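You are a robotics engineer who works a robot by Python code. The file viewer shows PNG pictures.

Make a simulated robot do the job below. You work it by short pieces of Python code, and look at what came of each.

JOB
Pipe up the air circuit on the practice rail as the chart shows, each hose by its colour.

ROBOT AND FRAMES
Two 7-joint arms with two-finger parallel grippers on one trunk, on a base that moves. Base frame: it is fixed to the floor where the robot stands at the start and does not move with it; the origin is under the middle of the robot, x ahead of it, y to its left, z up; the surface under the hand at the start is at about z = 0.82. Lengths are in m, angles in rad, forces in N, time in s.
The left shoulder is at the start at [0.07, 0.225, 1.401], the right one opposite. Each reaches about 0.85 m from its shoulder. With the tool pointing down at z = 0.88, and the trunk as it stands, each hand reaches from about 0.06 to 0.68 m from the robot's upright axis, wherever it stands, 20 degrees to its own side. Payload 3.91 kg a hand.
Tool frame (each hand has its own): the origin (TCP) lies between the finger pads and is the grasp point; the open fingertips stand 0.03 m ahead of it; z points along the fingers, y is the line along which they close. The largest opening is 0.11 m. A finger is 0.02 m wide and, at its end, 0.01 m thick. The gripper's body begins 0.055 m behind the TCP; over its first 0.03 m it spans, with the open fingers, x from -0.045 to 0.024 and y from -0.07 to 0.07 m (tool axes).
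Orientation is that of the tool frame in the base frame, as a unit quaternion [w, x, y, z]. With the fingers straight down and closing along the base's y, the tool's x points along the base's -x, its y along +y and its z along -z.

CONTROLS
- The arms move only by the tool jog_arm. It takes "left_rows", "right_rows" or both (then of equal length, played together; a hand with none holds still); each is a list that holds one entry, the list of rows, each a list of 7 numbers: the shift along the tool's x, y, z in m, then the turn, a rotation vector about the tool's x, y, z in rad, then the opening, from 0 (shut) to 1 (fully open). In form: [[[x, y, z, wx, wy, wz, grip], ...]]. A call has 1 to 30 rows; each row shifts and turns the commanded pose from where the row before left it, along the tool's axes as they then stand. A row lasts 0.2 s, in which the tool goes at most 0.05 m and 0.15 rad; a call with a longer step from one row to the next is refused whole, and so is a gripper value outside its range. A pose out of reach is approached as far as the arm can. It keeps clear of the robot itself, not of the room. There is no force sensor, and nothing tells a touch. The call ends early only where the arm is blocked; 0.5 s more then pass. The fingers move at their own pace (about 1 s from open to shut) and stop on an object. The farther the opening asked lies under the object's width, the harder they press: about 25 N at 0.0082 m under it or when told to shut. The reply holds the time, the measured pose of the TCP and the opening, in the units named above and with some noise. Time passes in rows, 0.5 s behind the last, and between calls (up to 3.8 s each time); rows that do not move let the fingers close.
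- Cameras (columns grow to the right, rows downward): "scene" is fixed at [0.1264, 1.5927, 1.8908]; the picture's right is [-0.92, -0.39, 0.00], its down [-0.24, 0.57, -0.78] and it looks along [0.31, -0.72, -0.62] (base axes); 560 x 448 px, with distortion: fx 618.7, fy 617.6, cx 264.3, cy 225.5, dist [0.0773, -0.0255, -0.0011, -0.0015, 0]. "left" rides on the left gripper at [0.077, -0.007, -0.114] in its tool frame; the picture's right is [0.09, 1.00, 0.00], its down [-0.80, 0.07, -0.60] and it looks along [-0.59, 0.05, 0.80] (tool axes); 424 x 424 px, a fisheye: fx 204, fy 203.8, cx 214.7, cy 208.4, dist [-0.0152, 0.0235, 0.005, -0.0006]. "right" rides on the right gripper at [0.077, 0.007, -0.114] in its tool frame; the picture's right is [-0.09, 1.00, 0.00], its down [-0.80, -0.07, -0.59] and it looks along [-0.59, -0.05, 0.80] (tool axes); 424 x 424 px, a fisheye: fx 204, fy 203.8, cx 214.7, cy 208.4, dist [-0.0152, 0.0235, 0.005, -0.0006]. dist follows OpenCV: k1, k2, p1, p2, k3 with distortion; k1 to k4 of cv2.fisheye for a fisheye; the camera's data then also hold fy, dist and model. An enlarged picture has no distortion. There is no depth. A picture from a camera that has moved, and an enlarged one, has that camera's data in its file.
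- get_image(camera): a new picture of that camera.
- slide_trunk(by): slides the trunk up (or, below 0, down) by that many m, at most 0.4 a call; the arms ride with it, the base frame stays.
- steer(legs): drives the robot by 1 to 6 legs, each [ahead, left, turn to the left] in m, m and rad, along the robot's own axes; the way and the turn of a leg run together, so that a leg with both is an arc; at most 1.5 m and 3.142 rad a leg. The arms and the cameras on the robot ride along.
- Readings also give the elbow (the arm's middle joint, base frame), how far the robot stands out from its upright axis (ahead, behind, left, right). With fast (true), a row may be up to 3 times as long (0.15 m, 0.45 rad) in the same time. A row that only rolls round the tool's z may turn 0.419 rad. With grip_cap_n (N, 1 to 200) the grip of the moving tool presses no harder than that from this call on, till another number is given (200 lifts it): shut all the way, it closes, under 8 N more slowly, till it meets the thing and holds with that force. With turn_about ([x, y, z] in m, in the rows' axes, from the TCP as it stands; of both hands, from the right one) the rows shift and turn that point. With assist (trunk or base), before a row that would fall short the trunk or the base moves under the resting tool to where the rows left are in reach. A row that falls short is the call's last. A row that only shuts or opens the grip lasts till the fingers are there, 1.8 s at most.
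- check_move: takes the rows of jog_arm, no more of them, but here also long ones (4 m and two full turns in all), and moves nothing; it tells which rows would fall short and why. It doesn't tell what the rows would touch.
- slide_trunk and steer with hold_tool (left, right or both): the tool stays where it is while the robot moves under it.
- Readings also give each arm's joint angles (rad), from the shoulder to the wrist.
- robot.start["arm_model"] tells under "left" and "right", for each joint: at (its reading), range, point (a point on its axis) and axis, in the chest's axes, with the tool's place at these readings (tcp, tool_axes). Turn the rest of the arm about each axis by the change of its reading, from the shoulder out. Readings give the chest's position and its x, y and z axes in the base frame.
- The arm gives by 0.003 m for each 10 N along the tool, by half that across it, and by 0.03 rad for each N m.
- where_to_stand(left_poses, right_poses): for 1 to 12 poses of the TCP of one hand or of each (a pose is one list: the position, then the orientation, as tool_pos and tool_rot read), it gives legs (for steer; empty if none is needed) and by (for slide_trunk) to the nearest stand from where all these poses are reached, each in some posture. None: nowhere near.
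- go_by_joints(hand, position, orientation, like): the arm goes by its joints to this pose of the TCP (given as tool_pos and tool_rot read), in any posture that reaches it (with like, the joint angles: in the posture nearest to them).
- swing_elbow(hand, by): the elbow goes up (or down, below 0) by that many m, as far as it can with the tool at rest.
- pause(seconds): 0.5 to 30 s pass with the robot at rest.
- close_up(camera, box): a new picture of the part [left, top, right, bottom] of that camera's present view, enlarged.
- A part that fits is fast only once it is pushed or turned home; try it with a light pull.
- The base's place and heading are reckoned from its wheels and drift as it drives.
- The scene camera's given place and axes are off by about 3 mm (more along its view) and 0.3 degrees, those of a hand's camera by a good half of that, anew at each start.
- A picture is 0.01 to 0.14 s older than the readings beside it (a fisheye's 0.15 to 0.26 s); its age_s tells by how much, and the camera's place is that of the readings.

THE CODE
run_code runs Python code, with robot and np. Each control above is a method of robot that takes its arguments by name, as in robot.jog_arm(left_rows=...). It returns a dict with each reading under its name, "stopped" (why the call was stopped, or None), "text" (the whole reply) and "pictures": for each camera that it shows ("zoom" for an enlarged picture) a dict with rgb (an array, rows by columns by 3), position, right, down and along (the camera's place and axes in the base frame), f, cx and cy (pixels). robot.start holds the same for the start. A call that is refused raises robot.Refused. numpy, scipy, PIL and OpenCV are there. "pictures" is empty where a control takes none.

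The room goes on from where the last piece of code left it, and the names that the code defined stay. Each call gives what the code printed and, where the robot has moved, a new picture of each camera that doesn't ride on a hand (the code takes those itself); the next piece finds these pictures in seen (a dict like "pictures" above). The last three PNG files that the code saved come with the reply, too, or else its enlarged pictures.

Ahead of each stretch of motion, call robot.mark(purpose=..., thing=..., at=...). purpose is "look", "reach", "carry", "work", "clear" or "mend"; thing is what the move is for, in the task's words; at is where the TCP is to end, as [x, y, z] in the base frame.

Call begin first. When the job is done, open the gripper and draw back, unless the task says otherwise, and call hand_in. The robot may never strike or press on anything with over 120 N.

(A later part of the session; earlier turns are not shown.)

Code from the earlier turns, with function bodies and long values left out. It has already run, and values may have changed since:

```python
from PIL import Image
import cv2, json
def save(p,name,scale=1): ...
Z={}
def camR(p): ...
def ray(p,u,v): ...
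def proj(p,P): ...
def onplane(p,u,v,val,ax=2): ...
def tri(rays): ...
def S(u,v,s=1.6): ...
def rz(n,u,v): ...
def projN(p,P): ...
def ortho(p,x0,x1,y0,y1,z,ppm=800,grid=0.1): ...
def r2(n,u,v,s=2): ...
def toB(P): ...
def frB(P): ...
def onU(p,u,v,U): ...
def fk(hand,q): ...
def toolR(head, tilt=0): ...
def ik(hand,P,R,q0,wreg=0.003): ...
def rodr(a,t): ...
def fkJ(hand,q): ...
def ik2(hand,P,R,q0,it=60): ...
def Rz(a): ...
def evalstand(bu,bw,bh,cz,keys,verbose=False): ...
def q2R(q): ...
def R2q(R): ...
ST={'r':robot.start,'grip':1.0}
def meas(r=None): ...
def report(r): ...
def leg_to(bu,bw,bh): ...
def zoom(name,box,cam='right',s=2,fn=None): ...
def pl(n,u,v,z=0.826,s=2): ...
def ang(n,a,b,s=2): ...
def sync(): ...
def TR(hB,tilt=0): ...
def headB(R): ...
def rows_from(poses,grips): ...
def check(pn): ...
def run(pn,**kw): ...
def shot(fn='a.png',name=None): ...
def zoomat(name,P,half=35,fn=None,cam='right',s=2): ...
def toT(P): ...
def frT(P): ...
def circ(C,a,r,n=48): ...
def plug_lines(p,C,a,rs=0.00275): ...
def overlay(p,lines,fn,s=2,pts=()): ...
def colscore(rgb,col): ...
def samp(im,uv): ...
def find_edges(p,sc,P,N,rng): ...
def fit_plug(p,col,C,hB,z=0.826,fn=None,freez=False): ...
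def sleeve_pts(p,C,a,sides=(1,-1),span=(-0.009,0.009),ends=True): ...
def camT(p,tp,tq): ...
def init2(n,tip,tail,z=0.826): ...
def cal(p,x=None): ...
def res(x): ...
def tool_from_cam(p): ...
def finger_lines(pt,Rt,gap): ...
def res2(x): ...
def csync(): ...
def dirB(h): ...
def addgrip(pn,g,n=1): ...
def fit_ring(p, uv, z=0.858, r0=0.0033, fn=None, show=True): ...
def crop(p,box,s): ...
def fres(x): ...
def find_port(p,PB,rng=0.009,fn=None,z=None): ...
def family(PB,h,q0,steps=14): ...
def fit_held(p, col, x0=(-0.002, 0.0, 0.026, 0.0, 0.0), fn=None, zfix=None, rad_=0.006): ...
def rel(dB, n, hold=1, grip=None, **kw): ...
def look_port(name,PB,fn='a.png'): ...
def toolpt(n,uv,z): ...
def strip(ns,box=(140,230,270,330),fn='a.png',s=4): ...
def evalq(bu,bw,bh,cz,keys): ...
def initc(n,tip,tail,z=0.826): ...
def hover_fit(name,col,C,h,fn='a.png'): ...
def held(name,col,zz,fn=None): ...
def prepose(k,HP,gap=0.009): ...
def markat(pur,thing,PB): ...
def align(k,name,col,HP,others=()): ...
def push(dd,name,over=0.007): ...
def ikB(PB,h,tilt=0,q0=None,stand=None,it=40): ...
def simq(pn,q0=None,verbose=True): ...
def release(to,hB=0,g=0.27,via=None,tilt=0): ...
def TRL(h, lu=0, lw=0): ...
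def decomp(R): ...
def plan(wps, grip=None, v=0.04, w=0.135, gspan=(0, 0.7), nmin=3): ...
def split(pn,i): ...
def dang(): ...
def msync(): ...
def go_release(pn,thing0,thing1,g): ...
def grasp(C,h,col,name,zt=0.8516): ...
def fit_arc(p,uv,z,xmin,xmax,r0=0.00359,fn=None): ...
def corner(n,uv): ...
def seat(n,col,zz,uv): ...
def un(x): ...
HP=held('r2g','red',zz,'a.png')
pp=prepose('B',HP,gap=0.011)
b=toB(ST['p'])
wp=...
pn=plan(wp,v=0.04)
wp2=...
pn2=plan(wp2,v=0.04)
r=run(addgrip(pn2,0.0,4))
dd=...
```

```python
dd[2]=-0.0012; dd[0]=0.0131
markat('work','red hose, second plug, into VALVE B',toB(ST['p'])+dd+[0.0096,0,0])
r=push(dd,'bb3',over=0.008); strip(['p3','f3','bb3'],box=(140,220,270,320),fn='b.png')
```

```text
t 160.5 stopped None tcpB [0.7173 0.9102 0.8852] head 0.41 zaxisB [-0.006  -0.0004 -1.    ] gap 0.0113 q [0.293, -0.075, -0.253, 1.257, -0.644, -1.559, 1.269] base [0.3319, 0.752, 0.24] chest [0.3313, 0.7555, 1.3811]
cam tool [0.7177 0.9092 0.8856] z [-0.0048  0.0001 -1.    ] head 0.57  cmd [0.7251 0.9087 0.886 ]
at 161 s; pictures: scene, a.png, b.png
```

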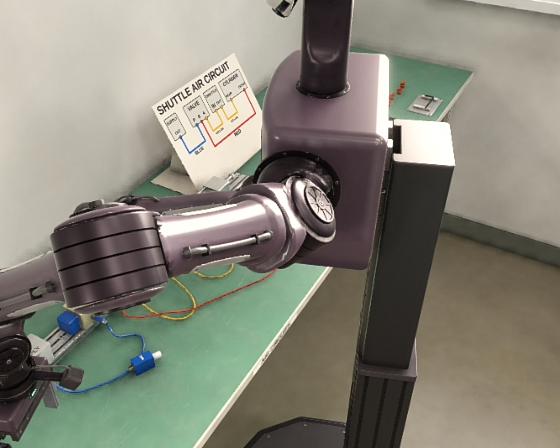

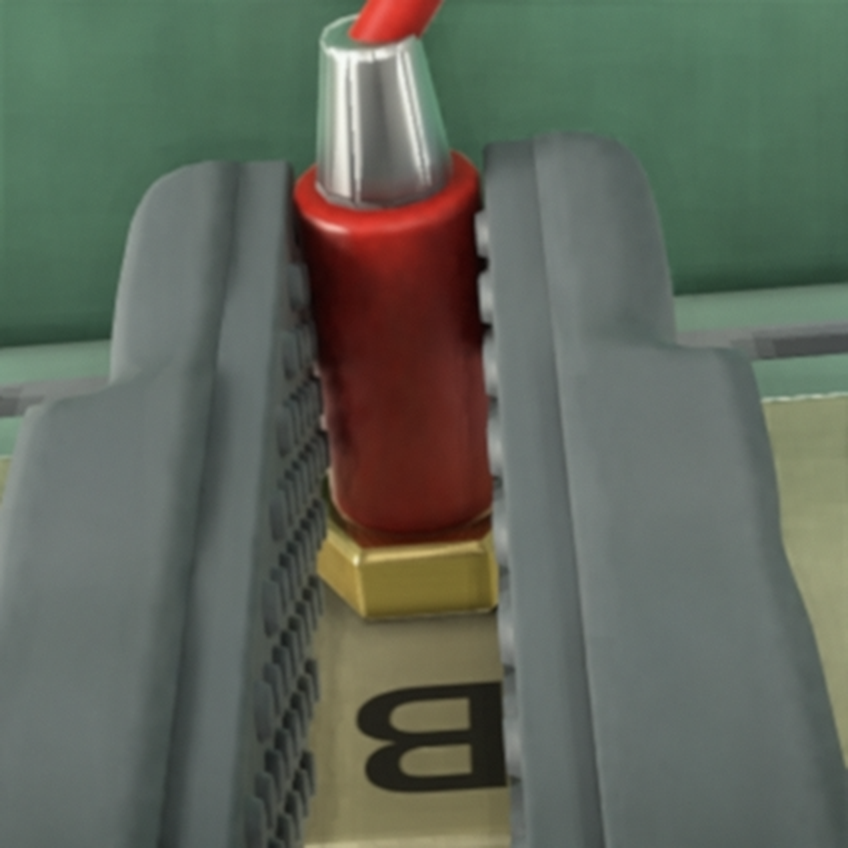

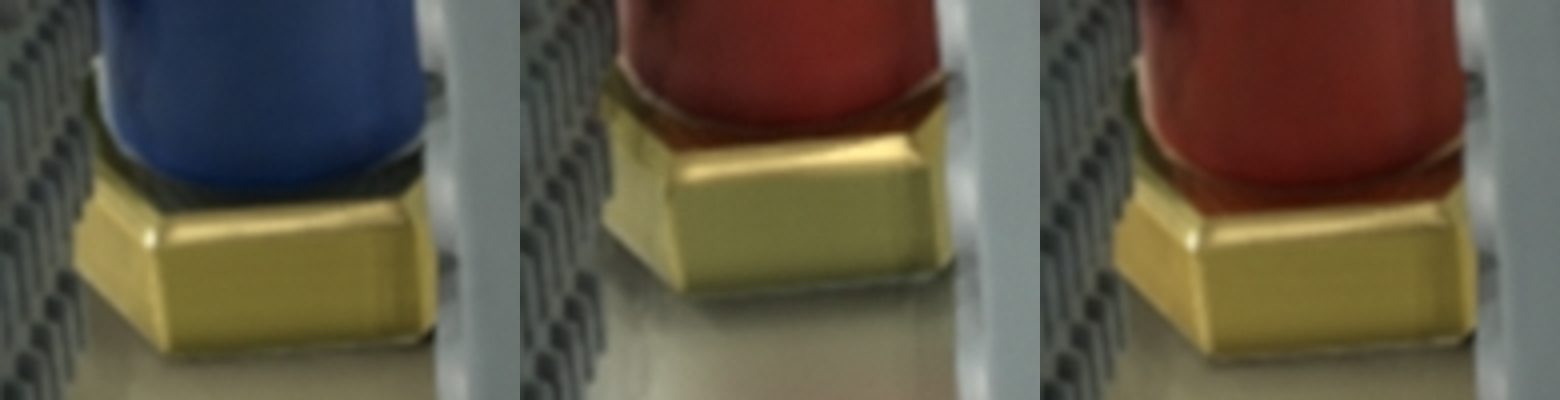

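```python
r=rel([-0.010,0,0],3,2); look_port('bb4',None,None); strip(['bb3','bb4'],box=(140,220,270,320),fn='b.png')
ST['h']=0
b=toB(ST['p']); g0=ST['grip']; ST['grip']=0.27
pn=plan([(b+[-0.001,0,0.025],0),([0.705,0.885,0.96],0,10,3),([0.715,0.81,1.02],0,22,3)],v=0.035); ST['grip']=g0
pn['rows'].insert(0,[0,0,0,0,0,0,0.27]); pn['poses'].insert(0,(ST['p'],ST['R'])); pn['grips'].insert(0,0.27)
n=len(pn['rows'])
for i in range(3,n):
    pn['grips'][i]=pn['rows'][i][6]=float(0.27+0.73*(i-2)/(n-3))
check(pn); print([(toB(p_).round(3).tolist(),round(g_,2)) for (p_,R_),g_ in zip(pn['poses'],pn['grips'])])
```

```text
t 161.6 stopped None tcpB [0.7171 0.9101 0.885 ] head 0.41 zaxisB [ 0.0074  0.0085 -0.9999] gap 0.0113 q [0.267, -0.065, -0.269, 1.3, -0.641, -1.553, 1.279] base [0.3325, 0.752, 0.24] chest [0.3385, 0.7567, 1.3805]
cam tool [0.7173 0.9104 0.8859] z [ 0.01    0.0049 -0.9999] head 0.39  cmd [0.7151 0.9087 0.886 ]
8 rows; max step 0.0321 0.122
every row is in reach
[([0.715, 0.909, 0.886], 0.27), ([0.715, 0.909, 0.901], 0.27), ([0.712, 0.905, 0.927], 0.27), ([0.706, 0.89, 0.953], 0.42), ([0.705, 0.87, 0.978], 0.56), ([0.708, 0.846, 0.999], 0.71), ([0.712, 0.823, 1.014], 0.85), ([0.715, 0.81, 1.02], 1.0)]
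at 162 s; pictures: scene, b.png
```

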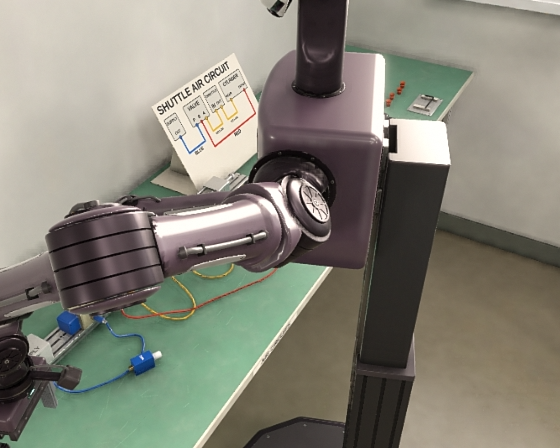

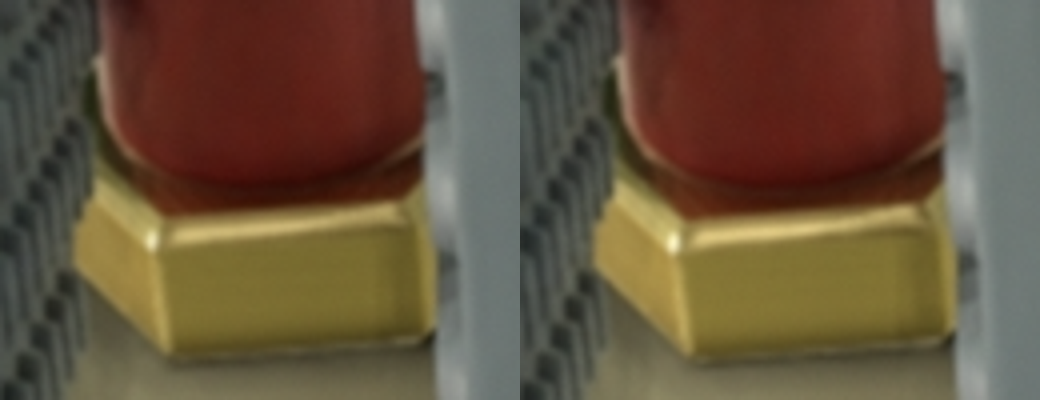

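```python
markat('clear','red hose, second plug',[0.715,0.81,1.02])
r=run(addgrip(pn,1.0,3)); Z['vend']=shot('a.png')
tiles=[]
WN=dict(SUP=1.125,P=0.959,B=0.909,A=0.859,IN=0.751,OUT=0.692,REAR=0.579,FRONT=0.42)
for k,w_ in WN.items():
    z=zoomat('end'+k,frB([0.725,w_,0.859]),18); im=cv2.resize(z['rgb'],(340,340),interpolation=cv2.INTER_AREA); cv2.putText(im,k,(5,22),0,0.7,(255,255,255),2); tiles.append(im)
Image.fromarray(np.vstack([np.hstack(tiles[:4]),np.hstack(tiles[4:])])).save('b.png')
z=robot.close_up(camera='scene',box=[110,330,185,390])['pictures']['zoom']; Image.fromarray(np.hstack([Z['vac']['rgb'],z['rgb']])).save('c.png')
```

```text
t 164.5 stopped None tcpB [0.7139 0.8105 1.0225] head -0.55 zaxisB [ 0.3745  0.0496 -0.9259] gap 0.1096 q [-0.03, 0.089, -0.155, 2.042, -0.787, -1.669, 1.316] base [0.3321, 0.752, 0.24] chest [0.3355, 0.7554, 1.3822]
err tool [ 0.0001  0.0006 -0.0027] rot [ 0.0015 -0.0001 -0.0011]
at 165 s; pictures: scene, a.png, b.png, c.png
```

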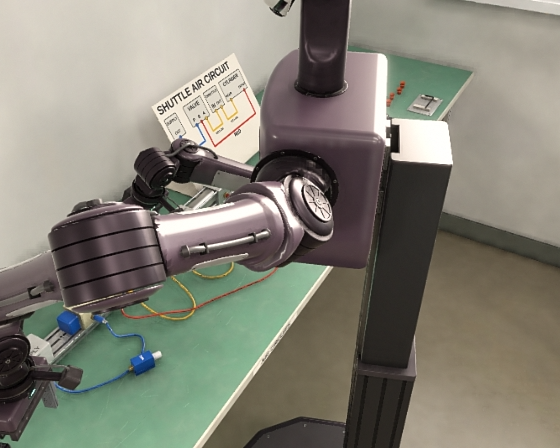

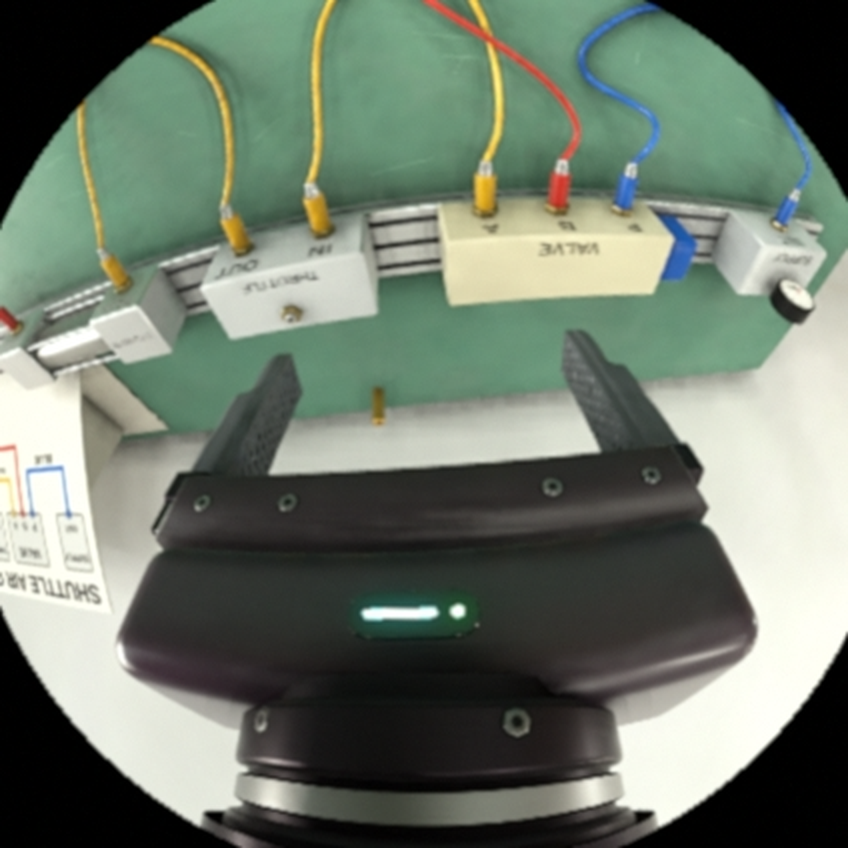

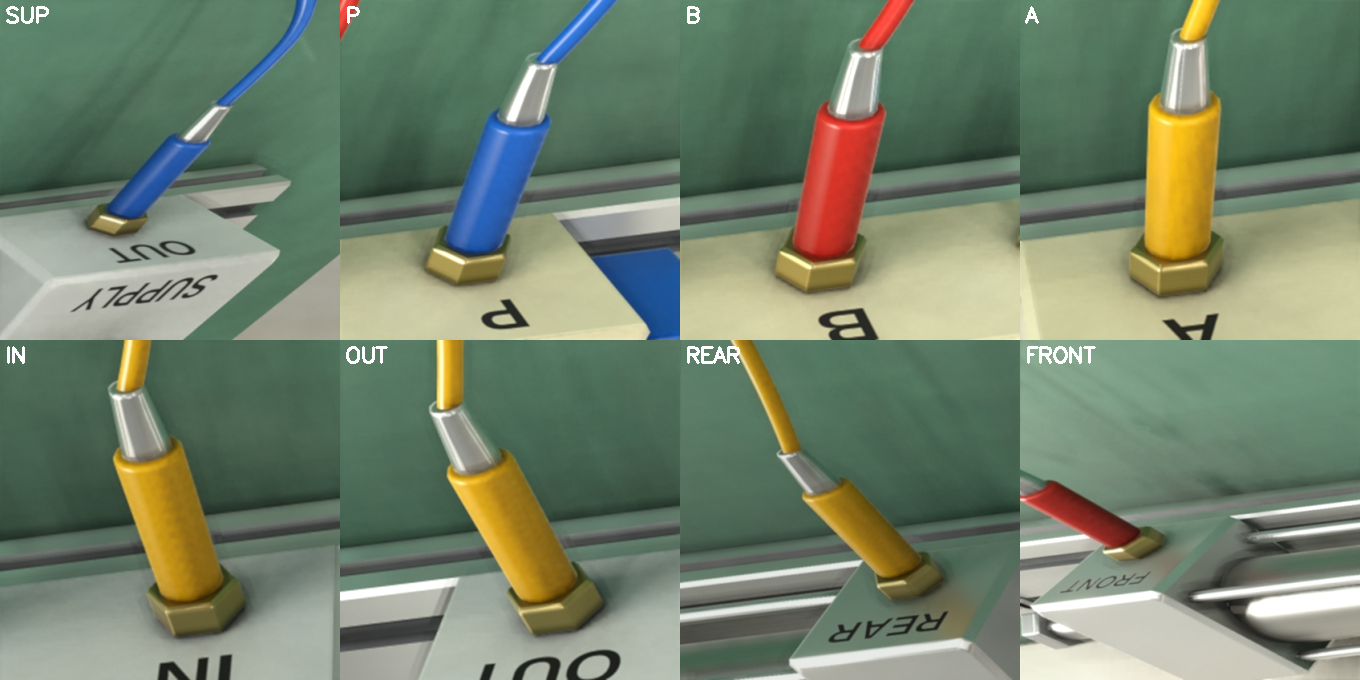

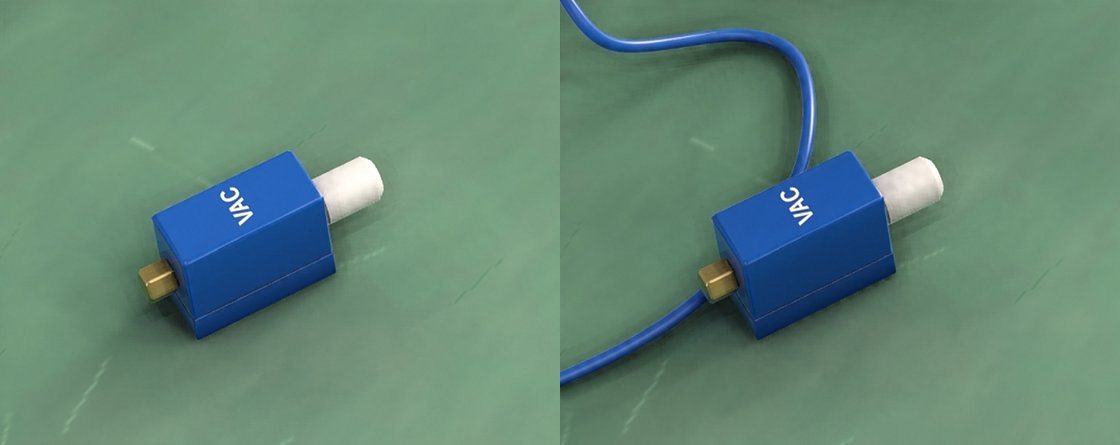

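Request:
hand_in()

```text
Handed in.
```

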